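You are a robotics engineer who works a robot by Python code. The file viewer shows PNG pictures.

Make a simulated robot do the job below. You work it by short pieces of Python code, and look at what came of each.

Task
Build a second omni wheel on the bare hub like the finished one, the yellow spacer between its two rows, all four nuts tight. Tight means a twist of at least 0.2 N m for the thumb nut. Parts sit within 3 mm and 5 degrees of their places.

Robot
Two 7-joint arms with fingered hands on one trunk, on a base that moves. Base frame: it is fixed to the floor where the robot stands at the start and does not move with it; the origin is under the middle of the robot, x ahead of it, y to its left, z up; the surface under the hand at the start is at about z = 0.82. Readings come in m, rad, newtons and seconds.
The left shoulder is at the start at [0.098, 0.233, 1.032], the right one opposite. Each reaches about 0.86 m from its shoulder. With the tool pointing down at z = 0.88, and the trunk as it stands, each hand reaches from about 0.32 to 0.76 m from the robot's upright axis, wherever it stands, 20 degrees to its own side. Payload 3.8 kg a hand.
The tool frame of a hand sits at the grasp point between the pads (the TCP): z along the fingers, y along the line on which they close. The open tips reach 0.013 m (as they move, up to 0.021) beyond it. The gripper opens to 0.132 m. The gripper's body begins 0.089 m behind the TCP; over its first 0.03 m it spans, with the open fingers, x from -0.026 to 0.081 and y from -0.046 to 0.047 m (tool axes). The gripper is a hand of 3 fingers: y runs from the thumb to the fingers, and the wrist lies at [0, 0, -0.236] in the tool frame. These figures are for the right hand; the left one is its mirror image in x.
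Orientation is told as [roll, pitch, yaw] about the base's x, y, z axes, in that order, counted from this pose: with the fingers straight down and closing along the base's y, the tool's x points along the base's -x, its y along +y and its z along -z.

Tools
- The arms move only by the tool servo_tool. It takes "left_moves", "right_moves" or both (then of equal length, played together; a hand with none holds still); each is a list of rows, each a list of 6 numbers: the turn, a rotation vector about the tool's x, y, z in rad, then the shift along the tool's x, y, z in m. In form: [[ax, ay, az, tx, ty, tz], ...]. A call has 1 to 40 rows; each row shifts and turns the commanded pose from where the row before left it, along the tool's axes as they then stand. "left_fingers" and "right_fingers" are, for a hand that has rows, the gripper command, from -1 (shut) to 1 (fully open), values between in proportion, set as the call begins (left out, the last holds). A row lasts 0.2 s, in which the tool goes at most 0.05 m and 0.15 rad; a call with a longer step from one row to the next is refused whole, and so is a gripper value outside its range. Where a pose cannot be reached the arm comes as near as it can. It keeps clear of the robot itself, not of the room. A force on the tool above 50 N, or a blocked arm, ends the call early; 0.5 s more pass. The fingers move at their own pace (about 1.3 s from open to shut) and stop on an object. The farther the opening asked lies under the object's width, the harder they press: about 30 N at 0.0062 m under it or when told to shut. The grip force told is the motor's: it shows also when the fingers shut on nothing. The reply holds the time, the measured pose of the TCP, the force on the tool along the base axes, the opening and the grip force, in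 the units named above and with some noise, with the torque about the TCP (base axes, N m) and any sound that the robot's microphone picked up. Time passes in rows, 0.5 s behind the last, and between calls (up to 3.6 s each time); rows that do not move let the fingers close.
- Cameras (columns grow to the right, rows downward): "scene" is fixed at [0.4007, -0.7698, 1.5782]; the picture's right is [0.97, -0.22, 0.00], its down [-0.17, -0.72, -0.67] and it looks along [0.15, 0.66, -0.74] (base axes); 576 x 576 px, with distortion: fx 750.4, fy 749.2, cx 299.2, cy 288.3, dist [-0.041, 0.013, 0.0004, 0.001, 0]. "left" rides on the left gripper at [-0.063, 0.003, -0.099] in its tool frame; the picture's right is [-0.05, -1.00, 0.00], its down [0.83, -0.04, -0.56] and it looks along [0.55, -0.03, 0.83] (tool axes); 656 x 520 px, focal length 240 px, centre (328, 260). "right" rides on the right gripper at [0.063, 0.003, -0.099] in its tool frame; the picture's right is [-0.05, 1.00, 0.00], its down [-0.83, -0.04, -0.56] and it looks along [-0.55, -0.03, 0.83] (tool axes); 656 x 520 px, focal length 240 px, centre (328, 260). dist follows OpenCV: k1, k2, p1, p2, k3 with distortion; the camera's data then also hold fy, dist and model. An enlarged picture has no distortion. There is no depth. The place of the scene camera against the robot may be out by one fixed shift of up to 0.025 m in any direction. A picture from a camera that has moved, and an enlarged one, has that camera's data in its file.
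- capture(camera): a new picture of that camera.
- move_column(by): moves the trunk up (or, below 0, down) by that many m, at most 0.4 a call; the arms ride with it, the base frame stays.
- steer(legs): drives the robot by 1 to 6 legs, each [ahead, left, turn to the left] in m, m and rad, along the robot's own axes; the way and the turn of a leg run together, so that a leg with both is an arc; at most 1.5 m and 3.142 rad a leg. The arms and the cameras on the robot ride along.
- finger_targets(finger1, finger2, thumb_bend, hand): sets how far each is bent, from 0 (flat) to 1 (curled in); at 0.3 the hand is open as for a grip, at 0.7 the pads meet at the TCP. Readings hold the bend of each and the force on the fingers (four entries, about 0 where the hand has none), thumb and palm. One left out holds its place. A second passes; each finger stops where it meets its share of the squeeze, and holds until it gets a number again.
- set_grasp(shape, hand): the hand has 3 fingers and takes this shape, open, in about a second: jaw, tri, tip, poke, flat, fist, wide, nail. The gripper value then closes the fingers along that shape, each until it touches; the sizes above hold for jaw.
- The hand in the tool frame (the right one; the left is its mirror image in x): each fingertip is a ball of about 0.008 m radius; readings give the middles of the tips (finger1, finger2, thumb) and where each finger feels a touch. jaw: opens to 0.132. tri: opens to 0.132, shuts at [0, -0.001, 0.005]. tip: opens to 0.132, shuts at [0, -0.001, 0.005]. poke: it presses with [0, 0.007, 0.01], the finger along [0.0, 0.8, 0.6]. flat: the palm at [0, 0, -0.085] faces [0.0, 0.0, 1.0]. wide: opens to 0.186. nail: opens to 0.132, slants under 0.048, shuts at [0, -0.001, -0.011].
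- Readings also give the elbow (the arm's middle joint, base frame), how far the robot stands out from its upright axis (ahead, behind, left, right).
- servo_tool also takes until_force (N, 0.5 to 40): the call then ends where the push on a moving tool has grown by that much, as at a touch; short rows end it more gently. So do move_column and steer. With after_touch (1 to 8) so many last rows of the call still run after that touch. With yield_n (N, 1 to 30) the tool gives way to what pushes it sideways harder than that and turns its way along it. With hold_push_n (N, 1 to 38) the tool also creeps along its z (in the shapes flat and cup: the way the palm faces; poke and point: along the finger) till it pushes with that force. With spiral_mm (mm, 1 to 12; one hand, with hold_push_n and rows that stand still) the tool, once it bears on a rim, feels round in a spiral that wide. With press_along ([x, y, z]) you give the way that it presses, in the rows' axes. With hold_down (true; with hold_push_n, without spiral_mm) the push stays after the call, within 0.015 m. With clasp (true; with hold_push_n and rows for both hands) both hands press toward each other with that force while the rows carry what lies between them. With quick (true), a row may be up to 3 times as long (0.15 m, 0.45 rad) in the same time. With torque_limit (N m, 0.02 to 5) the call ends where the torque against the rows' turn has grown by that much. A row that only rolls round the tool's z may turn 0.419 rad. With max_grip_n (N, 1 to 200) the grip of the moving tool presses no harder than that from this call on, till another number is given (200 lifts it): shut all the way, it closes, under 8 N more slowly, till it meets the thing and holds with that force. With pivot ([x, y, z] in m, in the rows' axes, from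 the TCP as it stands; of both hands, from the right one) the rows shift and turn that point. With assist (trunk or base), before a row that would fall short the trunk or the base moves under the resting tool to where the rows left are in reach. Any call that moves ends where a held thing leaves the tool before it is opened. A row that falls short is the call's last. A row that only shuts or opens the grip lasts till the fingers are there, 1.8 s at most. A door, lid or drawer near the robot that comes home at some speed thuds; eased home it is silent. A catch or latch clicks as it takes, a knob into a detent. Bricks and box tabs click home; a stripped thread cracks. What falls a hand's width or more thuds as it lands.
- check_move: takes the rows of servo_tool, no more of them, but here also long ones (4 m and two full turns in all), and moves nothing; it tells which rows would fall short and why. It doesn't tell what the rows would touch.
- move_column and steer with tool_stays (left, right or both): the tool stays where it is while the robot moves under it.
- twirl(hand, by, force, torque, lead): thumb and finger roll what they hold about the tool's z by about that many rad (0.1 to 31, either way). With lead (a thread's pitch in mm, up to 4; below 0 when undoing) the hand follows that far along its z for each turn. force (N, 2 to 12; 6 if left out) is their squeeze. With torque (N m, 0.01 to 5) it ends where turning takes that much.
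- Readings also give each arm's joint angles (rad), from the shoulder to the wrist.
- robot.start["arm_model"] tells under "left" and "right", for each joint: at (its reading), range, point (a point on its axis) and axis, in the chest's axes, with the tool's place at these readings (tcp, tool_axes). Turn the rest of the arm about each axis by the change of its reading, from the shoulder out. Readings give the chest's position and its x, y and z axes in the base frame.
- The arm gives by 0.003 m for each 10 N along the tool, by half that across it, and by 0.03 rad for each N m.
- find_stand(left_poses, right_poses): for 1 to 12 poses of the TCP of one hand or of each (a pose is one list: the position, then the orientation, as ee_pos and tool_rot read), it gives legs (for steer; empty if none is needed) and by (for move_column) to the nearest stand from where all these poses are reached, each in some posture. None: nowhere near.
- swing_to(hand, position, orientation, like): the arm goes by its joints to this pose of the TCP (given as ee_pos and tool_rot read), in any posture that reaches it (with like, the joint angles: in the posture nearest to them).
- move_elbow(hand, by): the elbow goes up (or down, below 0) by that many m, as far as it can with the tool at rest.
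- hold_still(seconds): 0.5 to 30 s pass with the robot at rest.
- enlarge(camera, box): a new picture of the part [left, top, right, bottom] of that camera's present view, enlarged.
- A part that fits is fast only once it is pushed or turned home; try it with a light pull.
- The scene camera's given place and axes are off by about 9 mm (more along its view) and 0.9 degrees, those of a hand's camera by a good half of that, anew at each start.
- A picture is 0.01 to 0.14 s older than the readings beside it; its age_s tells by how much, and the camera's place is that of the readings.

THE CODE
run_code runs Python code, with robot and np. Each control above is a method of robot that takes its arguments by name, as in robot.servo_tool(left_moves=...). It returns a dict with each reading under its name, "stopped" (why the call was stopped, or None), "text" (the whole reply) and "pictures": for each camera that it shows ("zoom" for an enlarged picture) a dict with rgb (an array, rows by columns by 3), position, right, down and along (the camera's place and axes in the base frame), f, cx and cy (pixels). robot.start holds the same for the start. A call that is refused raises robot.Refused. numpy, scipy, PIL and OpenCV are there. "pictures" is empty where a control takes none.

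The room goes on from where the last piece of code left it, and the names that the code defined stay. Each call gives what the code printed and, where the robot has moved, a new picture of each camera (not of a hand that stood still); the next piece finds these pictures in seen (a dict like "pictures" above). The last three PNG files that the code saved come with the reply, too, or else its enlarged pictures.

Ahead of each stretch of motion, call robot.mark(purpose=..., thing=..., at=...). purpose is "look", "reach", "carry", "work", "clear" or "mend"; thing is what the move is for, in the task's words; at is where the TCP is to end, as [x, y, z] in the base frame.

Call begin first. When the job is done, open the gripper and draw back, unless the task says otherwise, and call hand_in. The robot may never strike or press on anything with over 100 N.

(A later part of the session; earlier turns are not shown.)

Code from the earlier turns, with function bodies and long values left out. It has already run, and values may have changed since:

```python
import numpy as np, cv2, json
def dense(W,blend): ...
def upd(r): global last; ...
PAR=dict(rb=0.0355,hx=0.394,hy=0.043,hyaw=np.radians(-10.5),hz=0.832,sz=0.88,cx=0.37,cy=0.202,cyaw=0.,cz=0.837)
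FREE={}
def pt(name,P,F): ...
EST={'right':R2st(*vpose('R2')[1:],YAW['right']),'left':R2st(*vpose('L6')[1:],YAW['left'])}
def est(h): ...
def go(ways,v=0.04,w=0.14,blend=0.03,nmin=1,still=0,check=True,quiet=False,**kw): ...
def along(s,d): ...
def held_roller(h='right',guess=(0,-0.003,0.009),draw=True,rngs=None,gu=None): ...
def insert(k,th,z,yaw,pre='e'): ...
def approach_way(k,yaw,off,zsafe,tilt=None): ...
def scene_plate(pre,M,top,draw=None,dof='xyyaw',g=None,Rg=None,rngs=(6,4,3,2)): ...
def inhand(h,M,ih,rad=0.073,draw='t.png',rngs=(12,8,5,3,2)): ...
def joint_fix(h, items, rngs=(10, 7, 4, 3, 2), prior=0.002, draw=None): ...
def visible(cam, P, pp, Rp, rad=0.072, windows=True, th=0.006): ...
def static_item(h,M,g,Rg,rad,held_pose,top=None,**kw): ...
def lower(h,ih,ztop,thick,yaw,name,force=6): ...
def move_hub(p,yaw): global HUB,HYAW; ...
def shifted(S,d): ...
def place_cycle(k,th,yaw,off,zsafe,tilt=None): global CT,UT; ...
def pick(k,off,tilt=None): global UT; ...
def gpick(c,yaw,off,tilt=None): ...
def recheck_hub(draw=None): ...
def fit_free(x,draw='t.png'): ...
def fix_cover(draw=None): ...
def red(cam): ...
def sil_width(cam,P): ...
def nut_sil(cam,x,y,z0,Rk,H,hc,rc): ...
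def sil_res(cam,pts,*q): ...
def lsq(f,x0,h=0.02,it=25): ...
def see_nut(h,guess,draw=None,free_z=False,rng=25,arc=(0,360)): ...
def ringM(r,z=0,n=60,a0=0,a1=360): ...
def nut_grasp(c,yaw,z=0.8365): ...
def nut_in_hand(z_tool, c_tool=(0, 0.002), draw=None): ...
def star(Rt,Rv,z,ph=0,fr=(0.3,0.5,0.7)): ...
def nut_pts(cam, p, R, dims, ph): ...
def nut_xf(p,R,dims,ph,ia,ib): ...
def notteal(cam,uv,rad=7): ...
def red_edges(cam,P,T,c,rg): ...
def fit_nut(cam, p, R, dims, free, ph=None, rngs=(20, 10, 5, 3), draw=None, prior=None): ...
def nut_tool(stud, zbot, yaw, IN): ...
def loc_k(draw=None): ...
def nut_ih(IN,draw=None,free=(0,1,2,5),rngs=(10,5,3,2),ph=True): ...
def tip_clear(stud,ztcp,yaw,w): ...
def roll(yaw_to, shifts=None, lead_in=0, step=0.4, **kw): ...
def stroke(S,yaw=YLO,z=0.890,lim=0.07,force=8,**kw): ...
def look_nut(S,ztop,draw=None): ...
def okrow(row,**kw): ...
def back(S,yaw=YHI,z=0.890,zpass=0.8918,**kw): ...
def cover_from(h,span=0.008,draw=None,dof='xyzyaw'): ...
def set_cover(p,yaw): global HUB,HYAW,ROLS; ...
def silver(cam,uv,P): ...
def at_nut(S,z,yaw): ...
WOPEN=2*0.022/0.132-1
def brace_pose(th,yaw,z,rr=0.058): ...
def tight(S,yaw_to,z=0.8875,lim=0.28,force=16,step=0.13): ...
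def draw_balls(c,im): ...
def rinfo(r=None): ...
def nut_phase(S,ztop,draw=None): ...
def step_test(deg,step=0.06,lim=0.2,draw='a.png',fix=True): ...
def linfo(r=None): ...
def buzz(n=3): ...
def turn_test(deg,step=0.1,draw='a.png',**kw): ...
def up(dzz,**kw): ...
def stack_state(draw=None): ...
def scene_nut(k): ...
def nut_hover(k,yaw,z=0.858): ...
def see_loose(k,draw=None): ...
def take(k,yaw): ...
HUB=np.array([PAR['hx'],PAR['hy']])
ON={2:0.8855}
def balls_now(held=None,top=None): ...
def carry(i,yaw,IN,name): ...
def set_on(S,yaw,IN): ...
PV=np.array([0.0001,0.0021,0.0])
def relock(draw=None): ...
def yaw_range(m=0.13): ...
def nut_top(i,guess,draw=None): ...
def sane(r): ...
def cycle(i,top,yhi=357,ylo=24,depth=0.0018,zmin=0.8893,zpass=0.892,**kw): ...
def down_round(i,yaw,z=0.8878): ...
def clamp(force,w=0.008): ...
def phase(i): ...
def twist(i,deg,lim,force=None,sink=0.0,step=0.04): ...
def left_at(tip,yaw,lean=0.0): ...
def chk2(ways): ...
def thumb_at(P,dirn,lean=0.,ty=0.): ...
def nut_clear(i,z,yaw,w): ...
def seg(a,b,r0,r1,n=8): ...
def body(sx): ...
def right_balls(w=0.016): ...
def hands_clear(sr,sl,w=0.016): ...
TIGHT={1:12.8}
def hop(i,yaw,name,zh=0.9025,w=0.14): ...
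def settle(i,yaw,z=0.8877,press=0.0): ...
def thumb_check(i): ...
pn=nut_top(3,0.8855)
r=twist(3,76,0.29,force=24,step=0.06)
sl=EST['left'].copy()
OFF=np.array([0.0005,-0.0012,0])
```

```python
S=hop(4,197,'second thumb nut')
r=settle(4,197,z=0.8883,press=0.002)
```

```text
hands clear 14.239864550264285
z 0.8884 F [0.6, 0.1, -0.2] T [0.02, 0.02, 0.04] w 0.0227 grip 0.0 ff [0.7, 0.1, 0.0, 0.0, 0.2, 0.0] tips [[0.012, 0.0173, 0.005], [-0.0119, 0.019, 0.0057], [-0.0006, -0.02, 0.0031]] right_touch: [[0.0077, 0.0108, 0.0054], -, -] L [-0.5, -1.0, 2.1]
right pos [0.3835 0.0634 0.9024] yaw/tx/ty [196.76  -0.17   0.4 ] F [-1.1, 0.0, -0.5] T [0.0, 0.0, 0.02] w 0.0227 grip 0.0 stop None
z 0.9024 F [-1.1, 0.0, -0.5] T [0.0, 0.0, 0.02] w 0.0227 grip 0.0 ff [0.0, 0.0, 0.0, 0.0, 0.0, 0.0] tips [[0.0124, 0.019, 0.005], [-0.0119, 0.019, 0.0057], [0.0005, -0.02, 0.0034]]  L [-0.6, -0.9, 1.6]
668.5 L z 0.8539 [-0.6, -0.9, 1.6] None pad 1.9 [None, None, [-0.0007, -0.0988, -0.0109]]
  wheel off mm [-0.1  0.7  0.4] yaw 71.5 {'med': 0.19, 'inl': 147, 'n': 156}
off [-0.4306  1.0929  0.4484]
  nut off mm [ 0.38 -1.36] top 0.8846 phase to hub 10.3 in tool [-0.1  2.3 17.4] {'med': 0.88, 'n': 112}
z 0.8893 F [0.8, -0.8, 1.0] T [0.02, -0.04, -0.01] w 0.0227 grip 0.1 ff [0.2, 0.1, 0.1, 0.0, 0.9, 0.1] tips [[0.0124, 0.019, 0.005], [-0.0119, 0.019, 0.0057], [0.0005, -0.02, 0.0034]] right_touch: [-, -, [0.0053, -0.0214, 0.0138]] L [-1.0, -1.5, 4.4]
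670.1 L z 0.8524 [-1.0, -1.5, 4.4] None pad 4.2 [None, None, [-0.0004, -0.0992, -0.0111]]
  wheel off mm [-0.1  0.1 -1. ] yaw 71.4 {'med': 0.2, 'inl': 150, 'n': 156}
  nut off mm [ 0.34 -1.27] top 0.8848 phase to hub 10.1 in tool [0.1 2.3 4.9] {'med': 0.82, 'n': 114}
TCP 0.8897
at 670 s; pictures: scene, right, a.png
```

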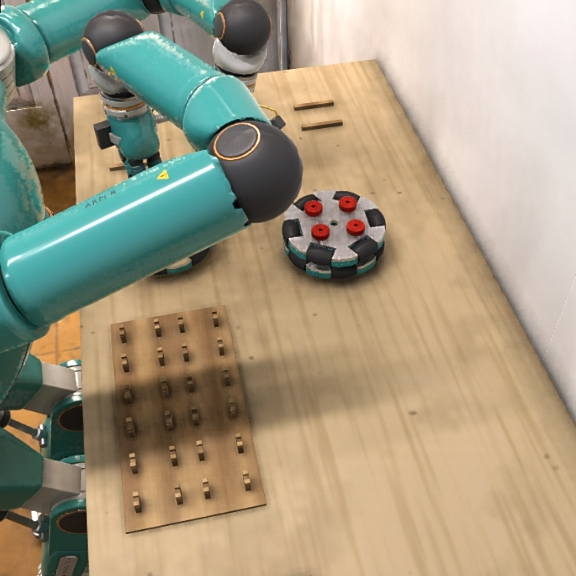

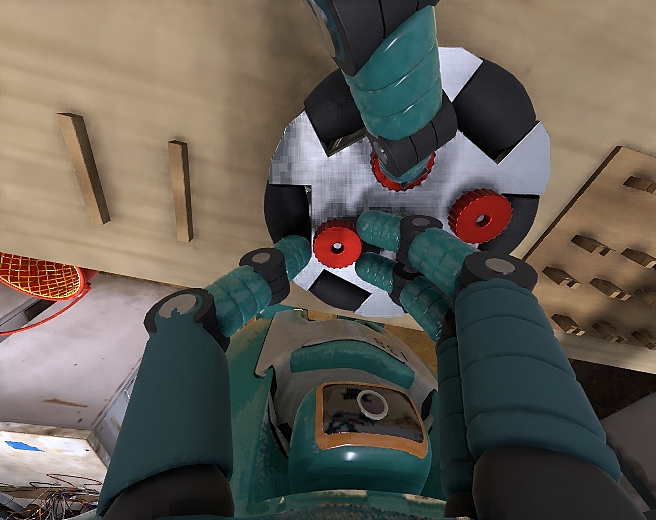

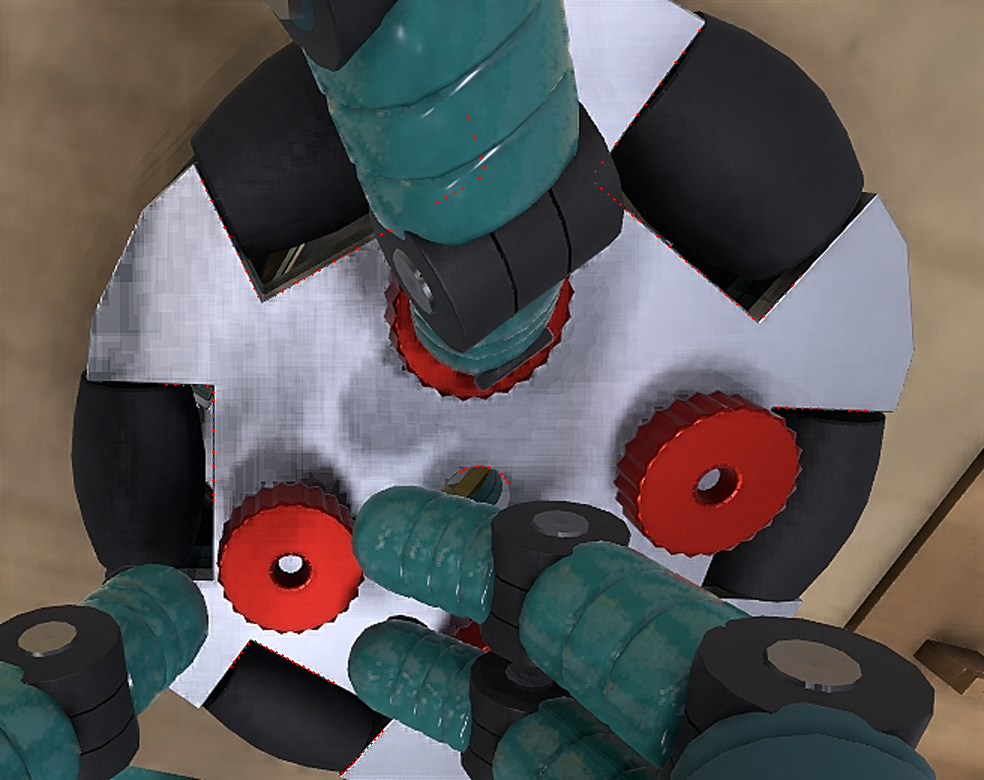

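```python
pn=nut_top(4,0.8855); ON[4]=0.8855
r=go({'right':[at_nut(pn,0.8900,170),at_nut(pn,0.8882,158)]},v=0.004,w=0.14,blend=0.001,quiet=True); rinfo(); relock(); pn=nut_top(4,0.8855); ON[4]=0.8855; print(EST['right'][2]); linfo()
```

```text
nut off mm [ 0.34 -1.27] top 0.8848 phase to hub 10.1 in tool [0.1 2.3 4.9] {'med': 0.8, 'n': 114}
z 0.8867 F [-1.2, -1.4, 3.0] T [0.05, 0.02, 0.03] w 0.0221 grip 0.1 ff [0.1, 0.0, 0.0, 0.1, 2.7, 0.0] tips [[0.0124, 0.019, 0.005], [-0.0119, 0.019, 0.0057], [0.0002, -0.0193, 0.0043]] right_touch: [-, -, [-0.0055, -0.0212, 0.0142]] L [-0.1, -1.0, 3.9]
  wheel off mm [ 0.2 -0.3 -0.7] yaw 71.4 {'med': 0.27, 'inl': 179, 'n': 199}
  nut off mm [ 0.44 -1.21] top 0.8851 phase to hub 9.7 in tool [-0.1  2.3  3.2] {'med': 0.89, 'n': 110}
0.8882886189761854
672.1 L z 0.8523 [-0.1, -1.0, 3.9] None pad 3.5 [None, None, [0.0003, -0.0993, -0.0113]]
at 672 s; pictures: scene, right, 1393_zoom.png, 1396_zoom.png, 1397_zoom.png
```

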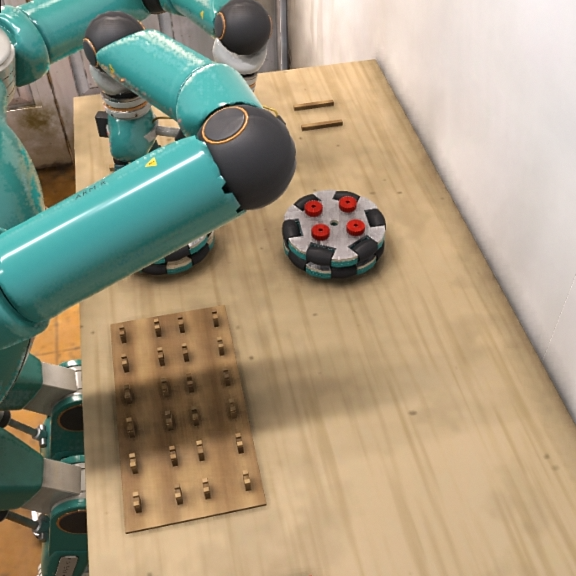

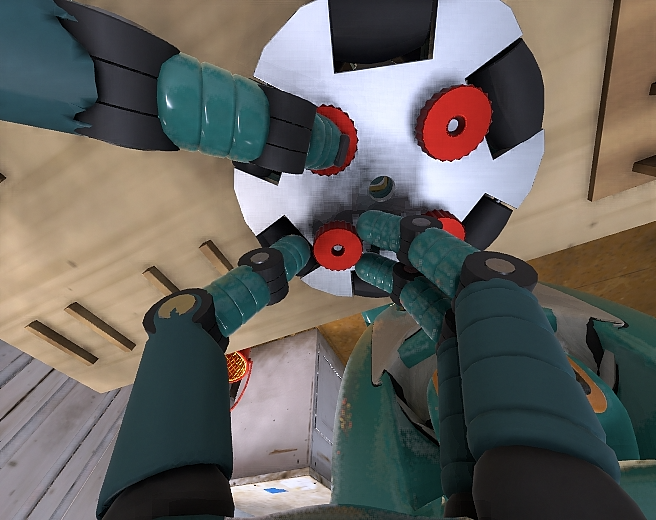

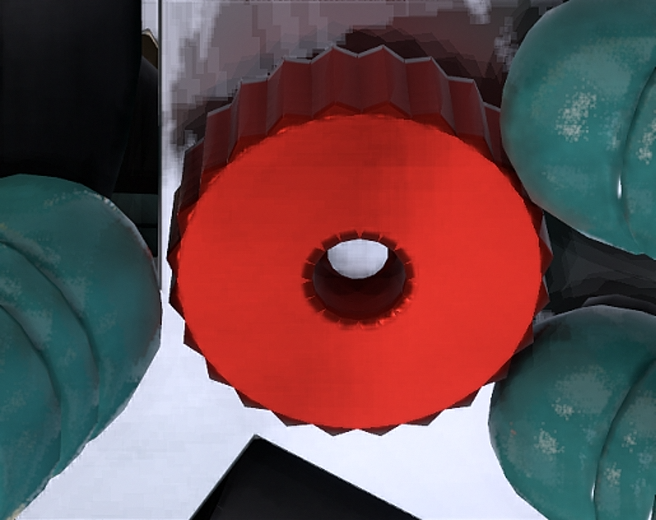

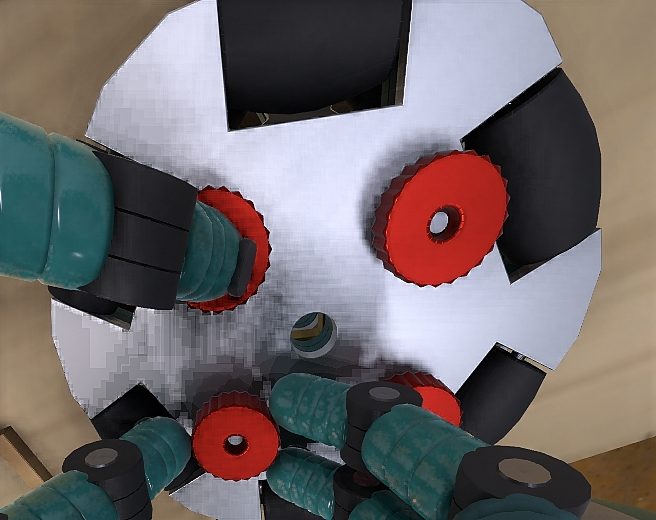

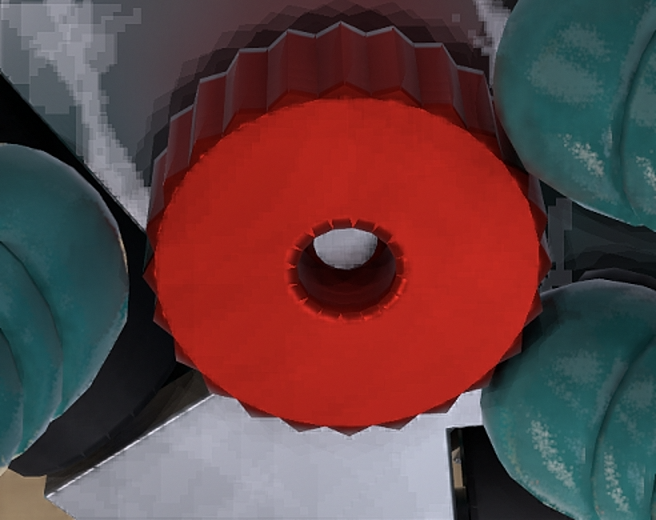

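```python
robot.mark(purpose='work',thing='second thumb nut',at=[float(pn[0]),float(pn[1]),0.888])
r=clamp(16); sane(r); linfo()
r=twist(4,38,0.29,force=24,step=0.06); linfo()
```

```text
z 0.8868 F [-0.3, -0.2, -0.3] T [-0.01, 0.03, 0.01] w 0.0167 grip 16.1 ff [7.5, 8.2, 0.0, 0.0, 14.7, 0.1] tips [[0.0117, 0.0171, 0.0045], [-0.0122, 0.0165, 0.0053], [-0.0001, -0.0163, 0.0044]] right_touch: [[0.009, 0.0116, 0.005], [-0.0102, 0.0115, 0.005], [0.0, -0.01, 0.0032]] L [0.8, -0.5, 2.2]
673.4 L z 0.8521 [0.8, -0.5, 2.2] [-0.15, -0.48, 2.93] pad 3.1 [None, None, [-0.0005, -0.1007, -0.011]]
yaw 120.2 dt 2.7 F [-3.0, 1.5, 0.4] T [-0.01, 0.0, 0.03] w 0.0164 ff [11.6, 12.5, 0.0, 0.0, 20.9, 0.0] L [-0.4, -1.5, 3.9] | None | []
z 0.8865 F [-3.0, 1.5, 0.4] T [-0.01, 0.0, 0.03] w 0.0164 grip 23.7 ff [11.6, 12.5, 0.0, 0.0, 20.9, 0.0] tips [[0.0119, 0.0157, 0.0047], [-0.0126, 0.0151, 0.0044], [0.0, -0.0149, 0.0033]] right_touch: [[0.0092, 0.012, 0.0053], [-0.0082, 0.0113, 0.0053], [0.0002, -0.01, 0.0047]] L [-0.4, -1.5, 3.9]
  wheel off mm [-0.4 -0.1  0.5] yaw 71.2 {'med': 0.34, 'inl': 156, 'n': 178}
  hand -37.5 wheel -0.2 nut on stud (mod 15) -5.6 phase 4.2 TCP z 0.8873
676.1 L z 0.8524 [-0.4, -1.5, 3.9] None pad 3.6 [None, None, [-0.001, -0.1001, -0.0101]]
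at 676 s; pictures: scene, right, 1400_zoom.png, 1402_zoom.png, 1403_zoom.png
```

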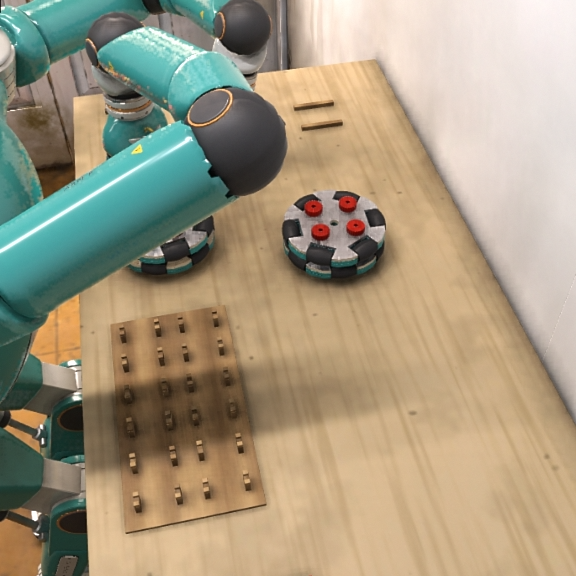

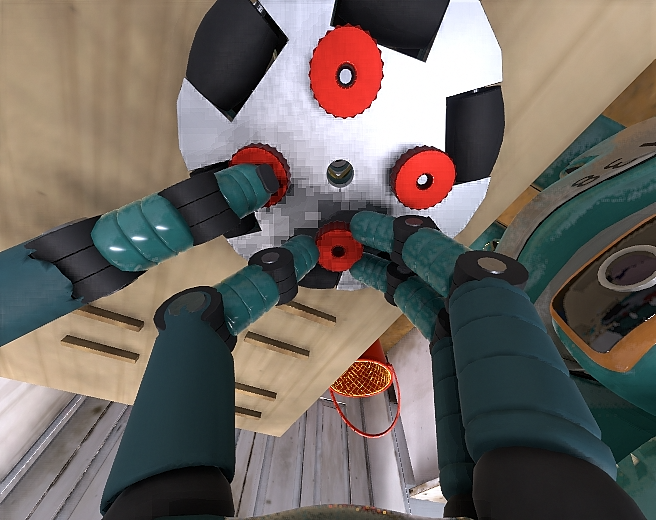

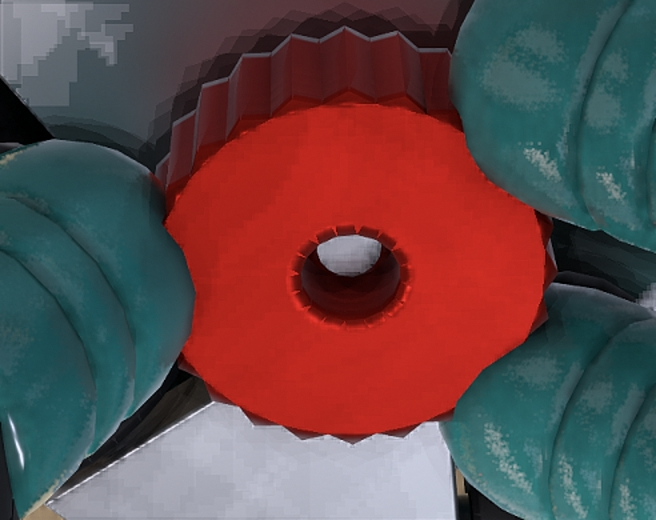

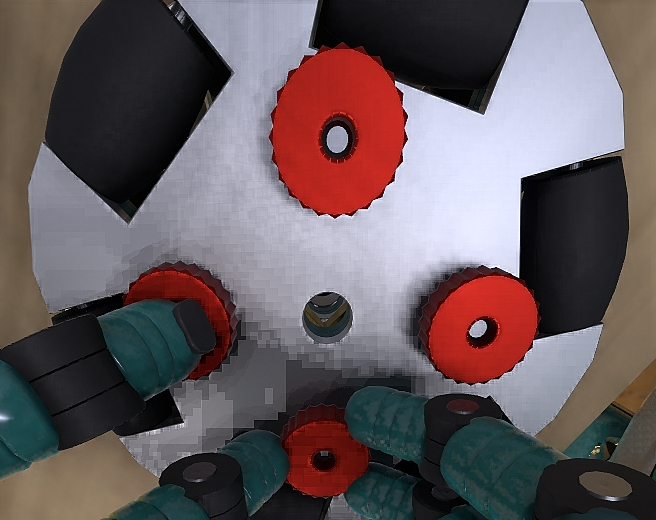

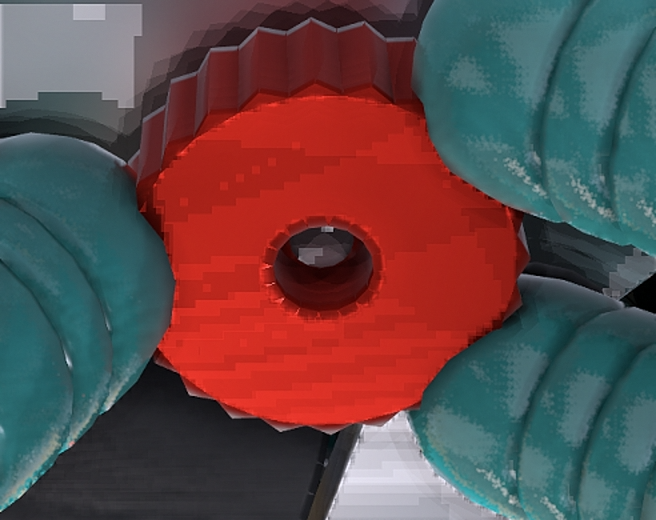

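```python
robot.mark(purpose='mend',thing='second thumb nut',at=[float(pn[0]),float(pn[1]),0.888])
pn=nut_top(4,0.8855); ON[4]=0.8855
def reopen(i,yaw,z,zup=0.8912):
    pn=nut_top(i,0.8855); ON[i]=0.8855; s=EST['right'].copy(); y0=np.degrees(s[3]); p,R=est('right'); c=p+R@PV
    n=max(2,int(np.ceil(abs(yaw-y0)/14))); e=np.array([pn[0]-c[0],pn[1]-c[1],0])
    zf=lambda u:min(zup,c[2]+0.0014*n*u,z+0.0014*n*(1-u)) if u<1 else z
    r=roll(yaw,lambda u:e*u+np.array([0,0,zf(u)-c[2]]),lead_in=1,step=np.radians(14.01),right_fingers=WOPEN); rinfo(); relock(); pn=nut_top(i,0.8855); ON[i]=0.8855; print('TCP',EST['right'][2].round(4)); return r
r=reopen(4,200,0.8888)
```

```text
nut off mm [ 0.46 -0.99] top 0.8851 phase to hub 4.3 in tool [-0.   2.7  2.2] {'med': 0.41, 'n': 71}
  nut off mm [ 0.46 -0.99] top 0.8851 phase to hub 4.3 in tool [-0.   2.7  2.2] {'med': 0.46, 'n': 71}
yaw 200.0 dt 2.3 F [0.3, -0.2, 0.3] T [-0.01, 0.0, -0.01] w 0.0231 ff [0.4, 0.1, 0.0, 0.0, 0.3, 0.0] L [-1.2, -1.1, 3.7] | None | []
z 0.8891 F [0.3, -0.2, 0.3] T [-0.01, 0.0, -0.01] w 0.0231 grip 0.1 ff [0.4, 0.1, 0.0, 0.0, 0.3, 0.0] tips [[0.0119, 0.018, 0.0049], [-0.012, 0.0179, 0.0048], [0.0006, -0.0188, 0.0023]] right_touch: [[0.0059, 0.0136, 0.0055], -, [0.0013, -0.0104, 0.0046]] L [-1.2, -1.1, 3.7]
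  wheel off mm [-0.   0.3 -0.4] yaw 71.3 {'med': 0.17, 'inl': 145, 'n': 154}
  nut off mm [ 0.37 -1.26] top 0.8848 phase to hub 3.9 in tool [0.1 2.1 4.5] {'med': 0.84, 'n': 103}
TCP 0.8893
at 678 s; pictures: scene, right, 1406_zoom.png, 1408_zoom.png, 1409_zoom.png
```

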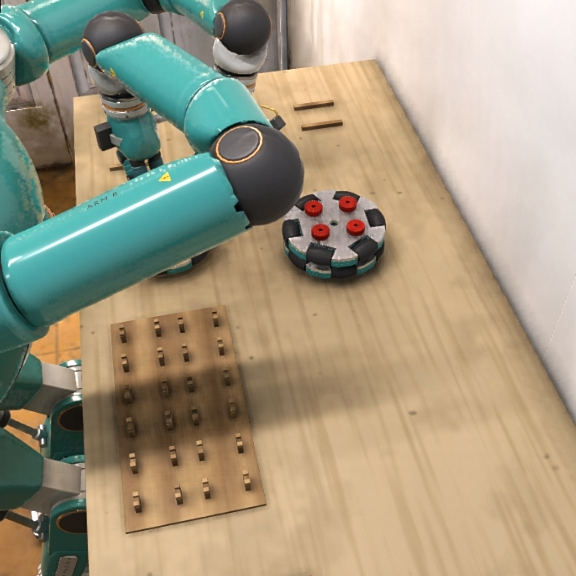

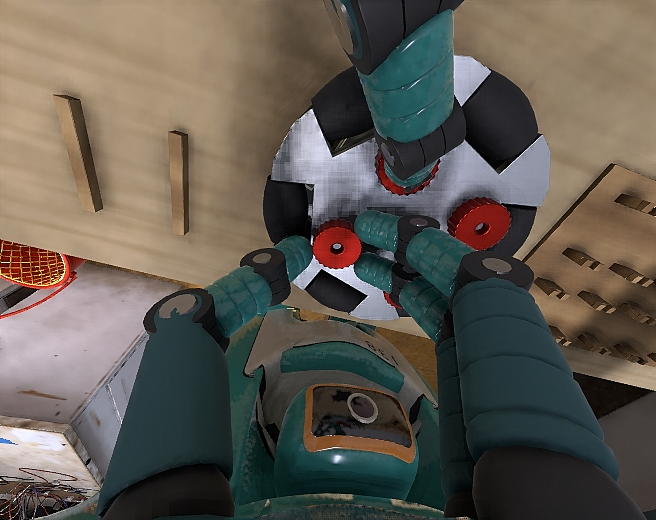

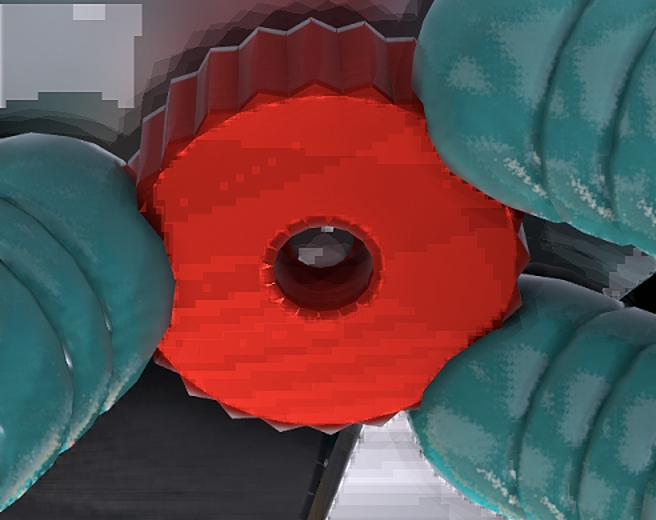

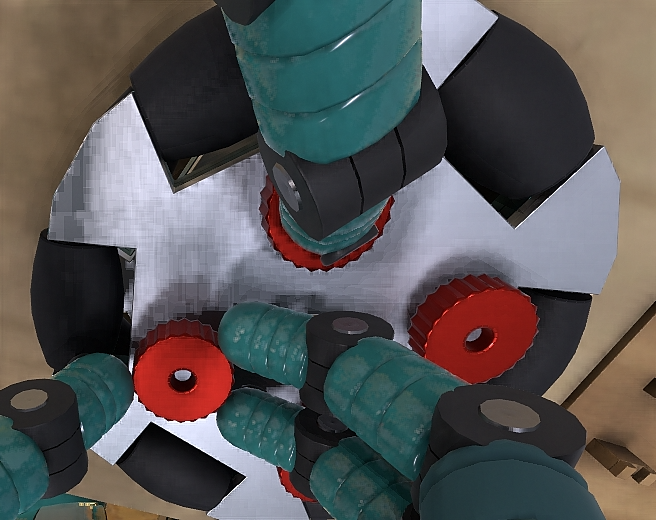

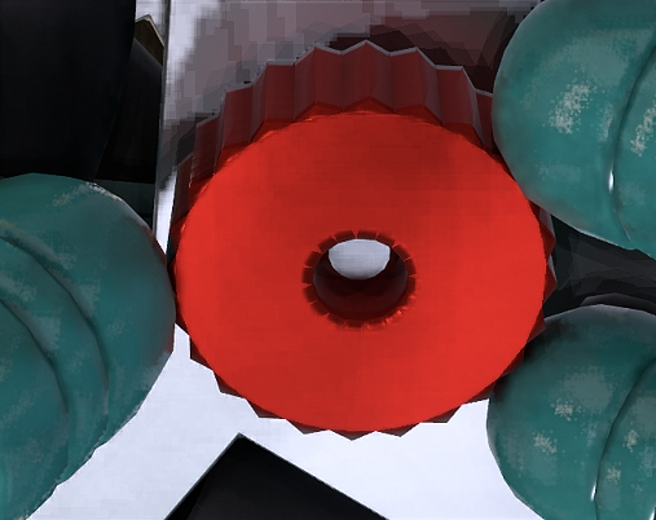

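```python
def clamp_dz(force,d,w=0.008):
    r=upd(robot.servo_tool(right_moves=[[0,0,0,0,0,float(d)],[0.]*6],right_fingers=2*w/0.132-1,max_grip_n=force)); EST['right'][2]-=d; rinfo(); return r
r=clamp_dz(8,0.0010); sane(r); relock(); print(EST['right'][2])
r=twist(4,80,0.29,force=22,step=0.08); linfo()
```

```text
z 0.8863 F [-0.5, 0.0, 0.1] T [-0.01, 0.02, -0.01] w 0.0217 grip 6.0 ff [1.0, 1.1, 0.1, 0.0, 2.1, 0.0] tips [[0.0121, 0.0181, 0.0044], [-0.0119, 0.0154, 0.0046], [-0.0003, -0.0185, 0.0033]] right_touch: [[0.0065, 0.0129, 0.0044], [-0.0063, 0.0125, 0.0038], [0.0012, -0.0104, 0.0037]] L [-0.9, -1.1, 3.7]
  wheel off mm [0.4 0.2 0.2] yaw 71.5 {'med': 0.2, 'inl': 138, 'n': 154}
0.8880186013912027
yaw 119.9 dt 5.0 F [2.1, -3.4, 0.7] T [0.01, 0.0, 0.14] w 0.0177 ff [13.4, 10.7, 0.0, 0.0, 18.8, 0.0] L [-0.2, -0.6, 3.2] | None | []
z 0.8884 F [2.1, -3.4, 0.7] T [0.01, 0.0, 0.14] w 0.0177 grip 22.5 ff [13.4, 10.7, 0.0, 0.0, 18.8, 0.0] tips [[0.0123, 0.0135, 0.0044], [-0.0118, 0.0144, 0.0044], [0.0007, -0.0158, 0.0025]] right_touch: [[0.0077, 0.0112, 0.0033], [-0.0089, 0.0108, 0.0054], [0.0001, -0.0099, 0.0041]] L [-0.2, -0.6, 3.2]
  wheel off mm [-0.8  0.6 -0.3] yaw 70.3 {'med': 0.31, 'inl': 161, 'n': 179}
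  hand -80.1 wheel -1.2 nut on stud (mod 15) -2.6 phase 1.3 TCP z 0.8884
684.3 L z 0.8522 [-0.2, -0.6, 3.2] None pad 3.4 [None, None, [-0.0011, -0.1004, -0.0109]]
at 684 s; pictures: scene, right, 1413_zoom.png, 1415_zoom.png, 1416_zoom.png
```

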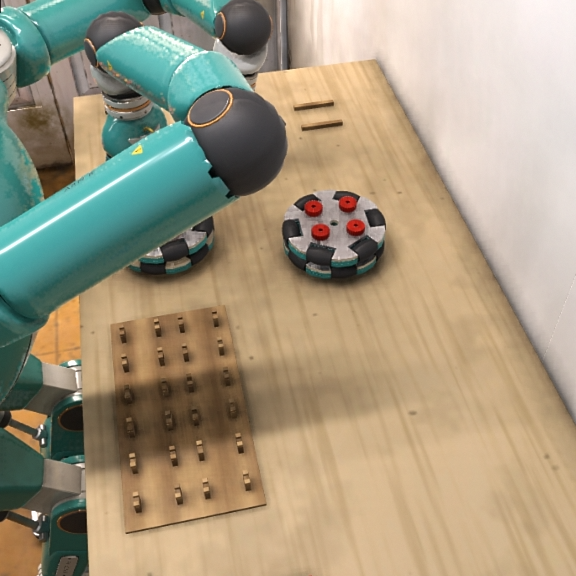

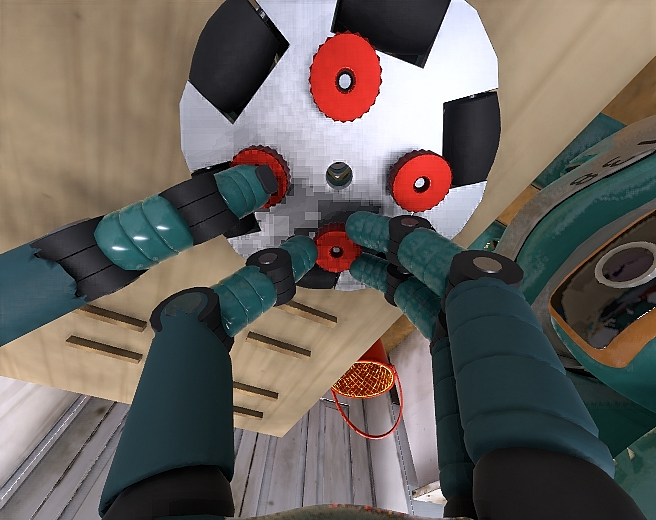

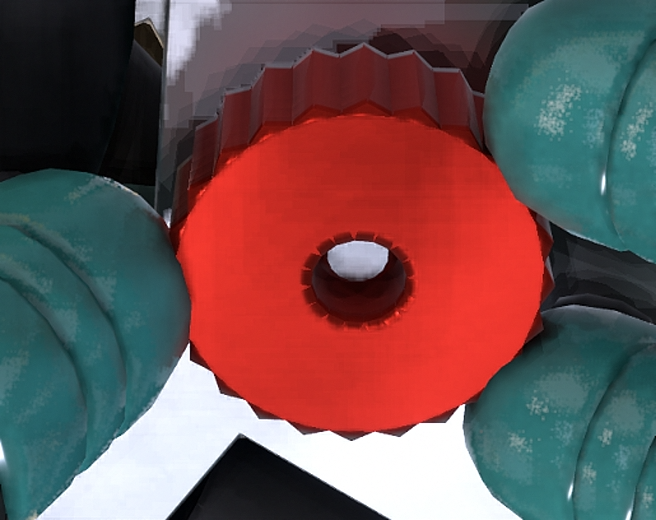

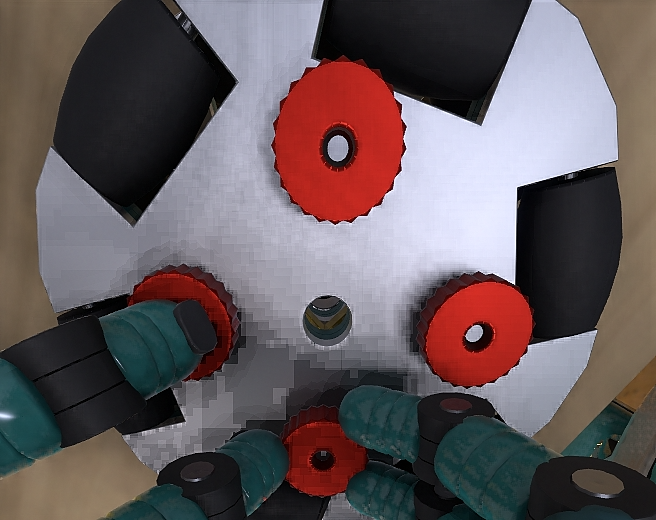

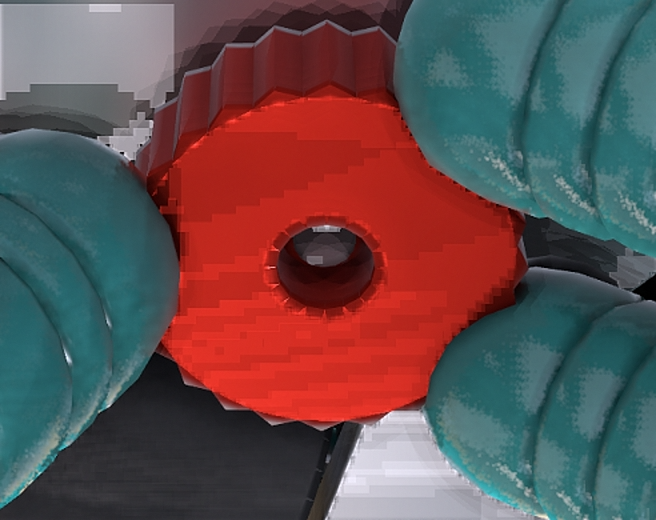

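```python
r=reopen(4,196,0.8888)
d=np.clip(EST['right'][2]-0.8883,0,0.0012)
r=clamp_dz(10,d); sane(r); relock(); print(EST['right'][2])
r=twist(4,76,0.30,force=24,step=0.06); linfo()
```

```text
nut off mm [ 0.35 -0.94] top 0.8848 phase to hub 1.2 in tool [-1.3  1.8  3.6] {'med': 0.54, 'n': 67}
yaw 196.0 dt 2.1 F [1.4, -1.4, 1.0] T [-0.01, 0.0, -0.06] w 0.0205 ff [2.4, 0.3, 0.0, 0.0, 0.7, 0.1] L [-0.1, -1.4, 4.4] | None | []
z 0.8889 F [1.4, -1.4, 1.0] T [-0.01, 0.0, -0.06] w 0.0205 grip 0.1 ff [2.4, 0.3, 0.0, 0.0, 0.7, 0.1] tips [[0.0126, 0.0181, 0.0048], [-0.0119, 0.0171, 0.005], [0.0001, -0.0179, 0.0026]] right_touch: [[0.0067, 0.0128, 0.005], -, [0.0016, -0.0099, 0.0033]] L [-0.1, -1.4, 4.4]
  wheel off mm [ 0.8  0.3 -0. ] yaw 70.1 {'med': 0.18, 'inl': 149, 'n': 155}
  nut off mm [ 0.29 -1.28] top 0.8846 phase to hub 1.5 in tool [0.7 2.4 4.2] {'med': 0.79, 'n': 96}
TCP 0.8889
z 0.887 F [-0.3, -1.8, 1.1] T [-0.08, -0.02, -0.01] w 0.0189 grip 7.8 ff [5.0, 4.1, 0.0, 0.0, 6.7, 0.0] tips [[0.012, 0.0171, 0.0053], [-0.0123, 0.0165, 0.0048], [0.0001, -0.0161, 0.0032]] right_touch: [[0.0078, 0.0133, 0.0048], [-0.0071, 0.0124, 0.0048], [0.0006, -0.0108, 0.0025]] L [-0.2, -0.7, 2.6]
  wheel off mm [ 0.1 -0.3  0.4] yaw 70.3 {'med': 0.19, 'inl': 149, 'n': 155}
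0.8879310322141664
yaw 152.4 dt 5.8 F [1.1, 0.0, 0.9] T [0.03, -0.02, 0.26] w 0.016 ff [19.7, 11.0, 0.1, 0.0, 23.6, 0.1] L [-0.8, -1.2, 2.2] | stopped in row 15 (right hand): the torque grew by the amount asked; the commanded pose is now the measured one | []
z 0.889 F [1.1, 0.0, 0.9] T [0.03, -0.02, 0.26] w 0.016 grip 23.9 ff [19.7, 11.0, 0.1, 0.0, 23.6, 0.1] tips [[0.0128, 0.0153, 0.0052], [-0.0117, 0.0152, 0.0051], [0.0001, -0.0161, 0.0032]] right_touch: [[0.0077, 0.0102, 0.0049], [-0.0077, 0.0123, 0.0051], [0.0016, -0.0099, 0.005]] L [-0.8, -1.2, 2.2]
  wheel off mm [-1.3  0.2 -1.1] yaw 69.5 {'med': 0.22, 'inl': 177, 'n': 198}
  hand -43.6 wheel -0.8 nut on stud (mod 15) 1.9 phase 3.5 TCP z 0.8894
693.1 L z 0.8529 [-0.8, -1.2, 2.2] None pad 2.3 [None, None, [-0.001, -0.1001, -0.0084]]
at 693 s; pictures: scene, right, 1424_zoom.png, 1426_zoom.png, 1427_zoom.png
```

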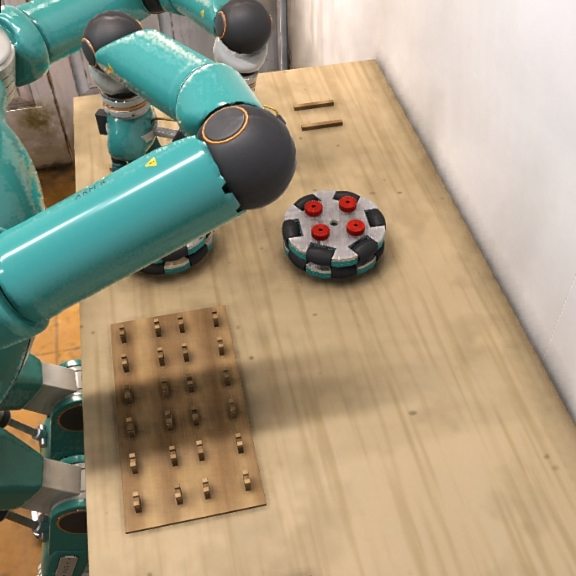

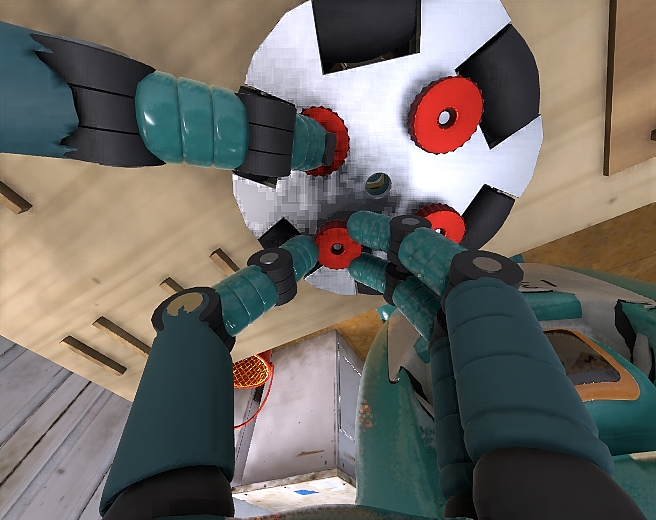

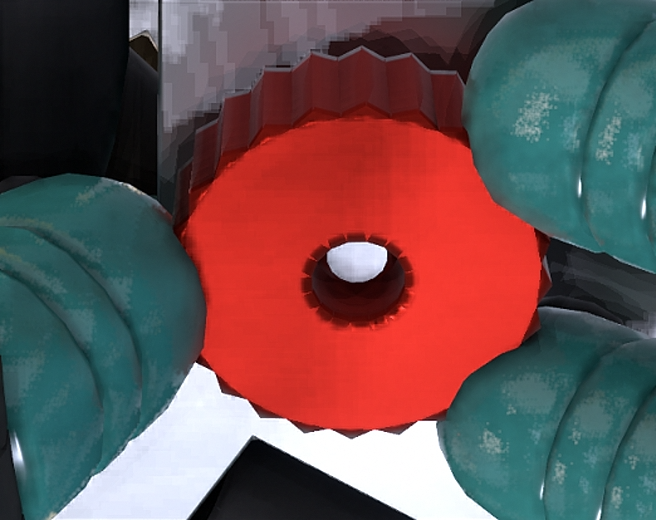

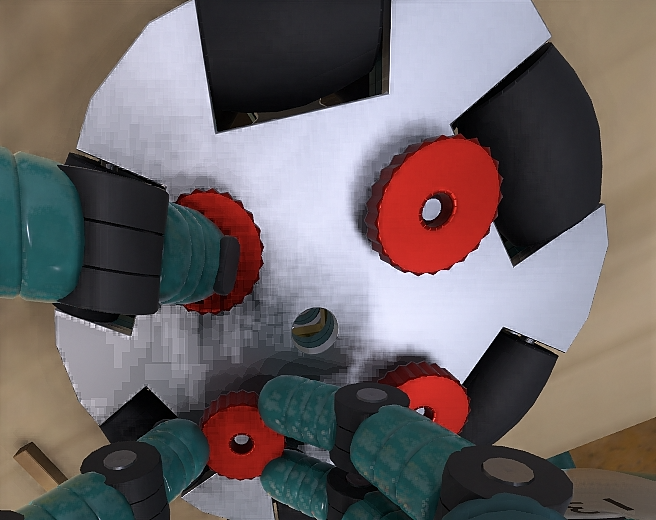

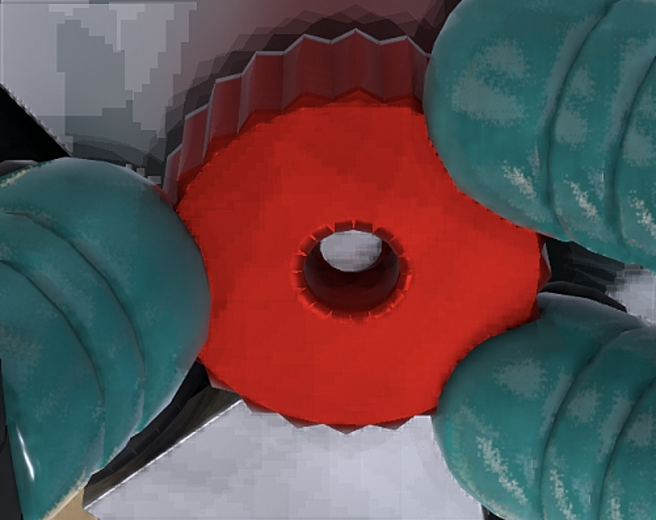

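```python
TIGHT[4]=3.5
def hop(i,yaw,name,via=None,zh=0.9025,w=0.14,cmin=6,purpose='reach'):
    S=pt('s%d'%i,PAR,FREE)+OFF; s=EST['right'].copy(); t=at_nut(S,zh,yaw)
    a=s.copy(); a[2]=0.9045; W_=[a]
    if via is not None:
        m=s+0.5*(t-s); m[:2]=via; m[2]=0.9065; W_.append(m); b=m+0.8*(t-m)
    else: b=s+0.85*(t-s)
    b[2]=0.9055; W_+=[b,t]
    D=dense([s]+W_,0.012 if via is not None else 0.004); c=min(hands_clear(x,EST['left'],0.024) for x in D[::max(1,len(D)//60)]); print('hands clear',c); assert c>cmin
    robot.mark(purpose=purpose,thing=name,at=[float(S[0]),float(S[1]),0.888])
    upd(robot.servo_tool(right_moves=[[0.]*6],right_fingers=WOPEN)); rinfo()
    r=go({'right':W_},v=0.015,w=w,blend=0.006,quiet=True); rinfo(); linfo()
    relock('a.png'); S=pt('s%d'%i,PAR,FREE)+OFF; p,R=est('right'); print('off',(np.array([S[0],S[1],zh])-(p+R@PV))*1e3); return S
S3=pt('s3',PAR,FREE)
S=hop(2,92,'first thumb nut',via=HUB+0.75*(S3[:2]-HUB))
r=settle(2,92,z=0.8884,press=0.002); print(TIGHT)
```

```text
hands clear 16.249547229572258
z 0.8888 F [-0.5, -0.1, 1.3] T [0.02, 0.03, -0.05] w 0.021 grip 0.1 ff [0.7, 0.6, 0.0, 0.1, 0.5, 0.0] tips [[0.0122, 0.0192, 0.0049], [-0.0125, 0.0178, 0.0057], [-0.0008, -0.0193, 0.0027]] right_touch: [[0.0072, 0.0125, 0.005], [-0.0066, 0.0131, 0.0063], [0.0014, -0.0101, 0.005]] L [-0.4, 0.3, 2.8]
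z 0.9008 F [-0.1, 0.4, -0.4] T [-0.03, 0.01, 0.01] w 0.0207 grip 0.0 ff [0.0, 0.0, 0.0, 0.0, 0.0, 0.0] tips [[0.0123, 0.0183, 0.0058], [-0.0129, 0.0188, 0.0059], [0.0001, -0.0201, 0.0037]]  L [1.0, 0.8, 1.6]
696.4 L z 0.8527 [1.0, 0.8, 1.6] None pad 1.5 [None, None, [-0.001, -0.1, -0.0096]]
  wheel off mm [0.2 0.5 0.3] yaw 69.5 {'med': 0.39, 'inl': 97, 'n': 116}
off [0.6526 0.27   0.9426]
  nut off mm [ 0.55 -1.59] top 0.8859 phase to hub 0.5 in tool [ 0.2  1.4 15.7] {'med': 0.28, 'n': 112}
z 0.8871 F [-0.1, -0.3, 0.2] T [0.0, -0.01, 0.02] w 0.0207 grip 0.1 ff [0.1, 0.0, 0.0, 0.0, 0.0, 0.0] tips [[0.0123, 0.0183, 0.0058], [-0.0129, 0.0188, 0.0059], [0.0001, -0.0201, 0.0037]]  L [0.4, 0.2, 2.4]
697.9 L z 0.8513 [0.4, 0.2, 2.4] None pad 3.1 [None, None, [-0.0001, -0.0991, -0.0104]]
  wheel off mm [-0.   0.1  0.2] yaw 69.6 {'med': 0.26, 'inl': 87, 'n': 100}
  nut off mm [ 0.53 -1.27] top 0.8854 phase to hub 0.6 in tool [-0.1  2.2  2.3] {'med': 0.31, 'n': 99}
TCP 0.8877
{1: 12.8, 2: np.float64(14.300949050611111), 3: 13.4, 4: 3.5}
at 698 s; pictures: scene, right, a.png
```

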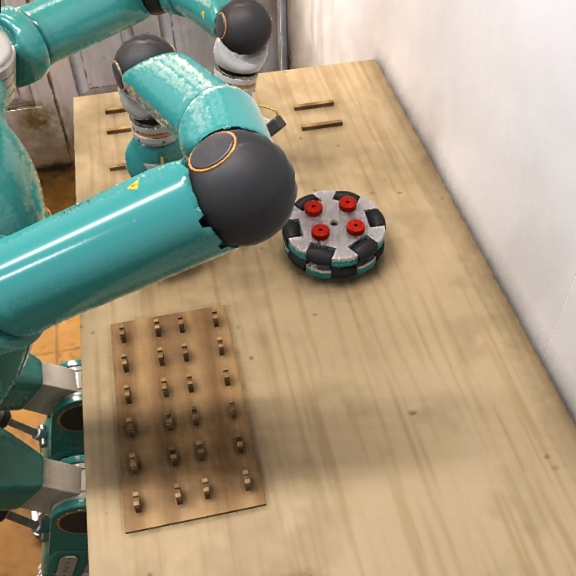

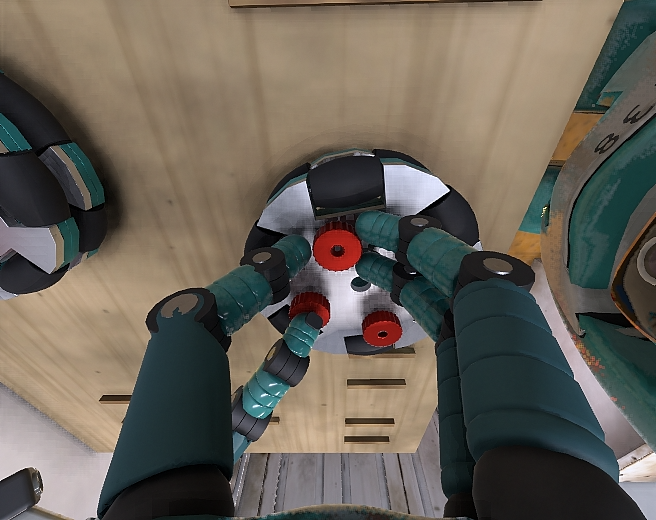

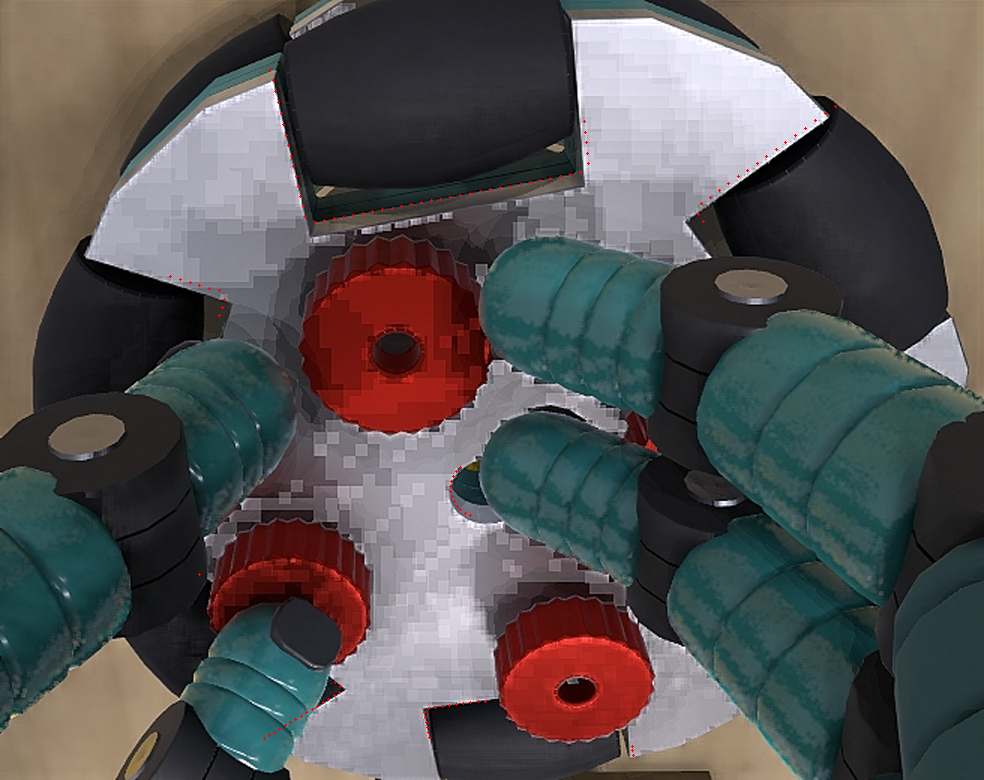

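```python
robot.mark(purpose='work',thing='first thumb nut',at=[float(S[0]),float(S[1]),0.888])
r=clamp_dz(14,-0.0005); sane(r)
r=twist(2,58,0.30,force=24,step=0.06); linfo()
```

```text
z 0.8875 F [-0.7, -1.9, 0.6] T [0.01, -0.03, -0.01] w 0.0162 grip 13.8 ff [6.2, 6.1, 0.0, 0.0, 11.8, 0.0] tips [[0.0109, 0.0162, 0.0046], [-0.0122, 0.0154, 0.0058], [-0.0003, -0.0163, 0.0042]] right_touch: [[0.0082, 0.0124, 0.005], [-0.0075, 0.011, 0.0048], [-0.0009, -0.0106, 0.0047]] L [0.6, 1.0, 3.1]
yaw 65.5 dt 3.4 F [-0.8, -0.1, 1.5] T [-0.02, -0.09, -0.06] w 0.0144 ff [9.8, 12.2, 0.0, 0.0, 24.9, 0.1] L [0.6, -0.4, 1.4] | stopped in row 9 (right hand): the torque grew by the amount asked; the commanded pose is now the measured one | []
z 0.8924 F [-0.8, -0.1, 1.5] T [-0.02, -0.09, -0.06] w 0.0144 grip 23.8 ff [9.8, 12.2, 0.0, 0.0, 24.9, 0.1] tips [[0.0126, 0.0142, 0.0045], [-0.0112, 0.014, 0.0047], [0.0002, -0.0092, 0.0014]] right_touch: [[0.0069, 0.0117, 0.0122], [-0.0087, 0.0119, 0.0116], [-0.001, -0.0099, 0.0103]] L [0.6, -0.4, 1.4]
  wheel off mm [-1.2  0.6 -1.2] yaw 67.9 {'med': 0.3, 'inl': 114, 'n': 137}
  hand -26.3 wheel -1.6 nut on stud (mod 15) 0.1 phase 0.6 TCP z 0.8936
702.9 L z 0.8534 [0.6, -0.4, 1.4] None pad 1.6 [None, None, [-0.0008, -0.0994, -0.0091]]
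at 703 s; pictures: scene, right, 1440_zoom.png, 1442_zoom.png, 1443_zoom.png
```

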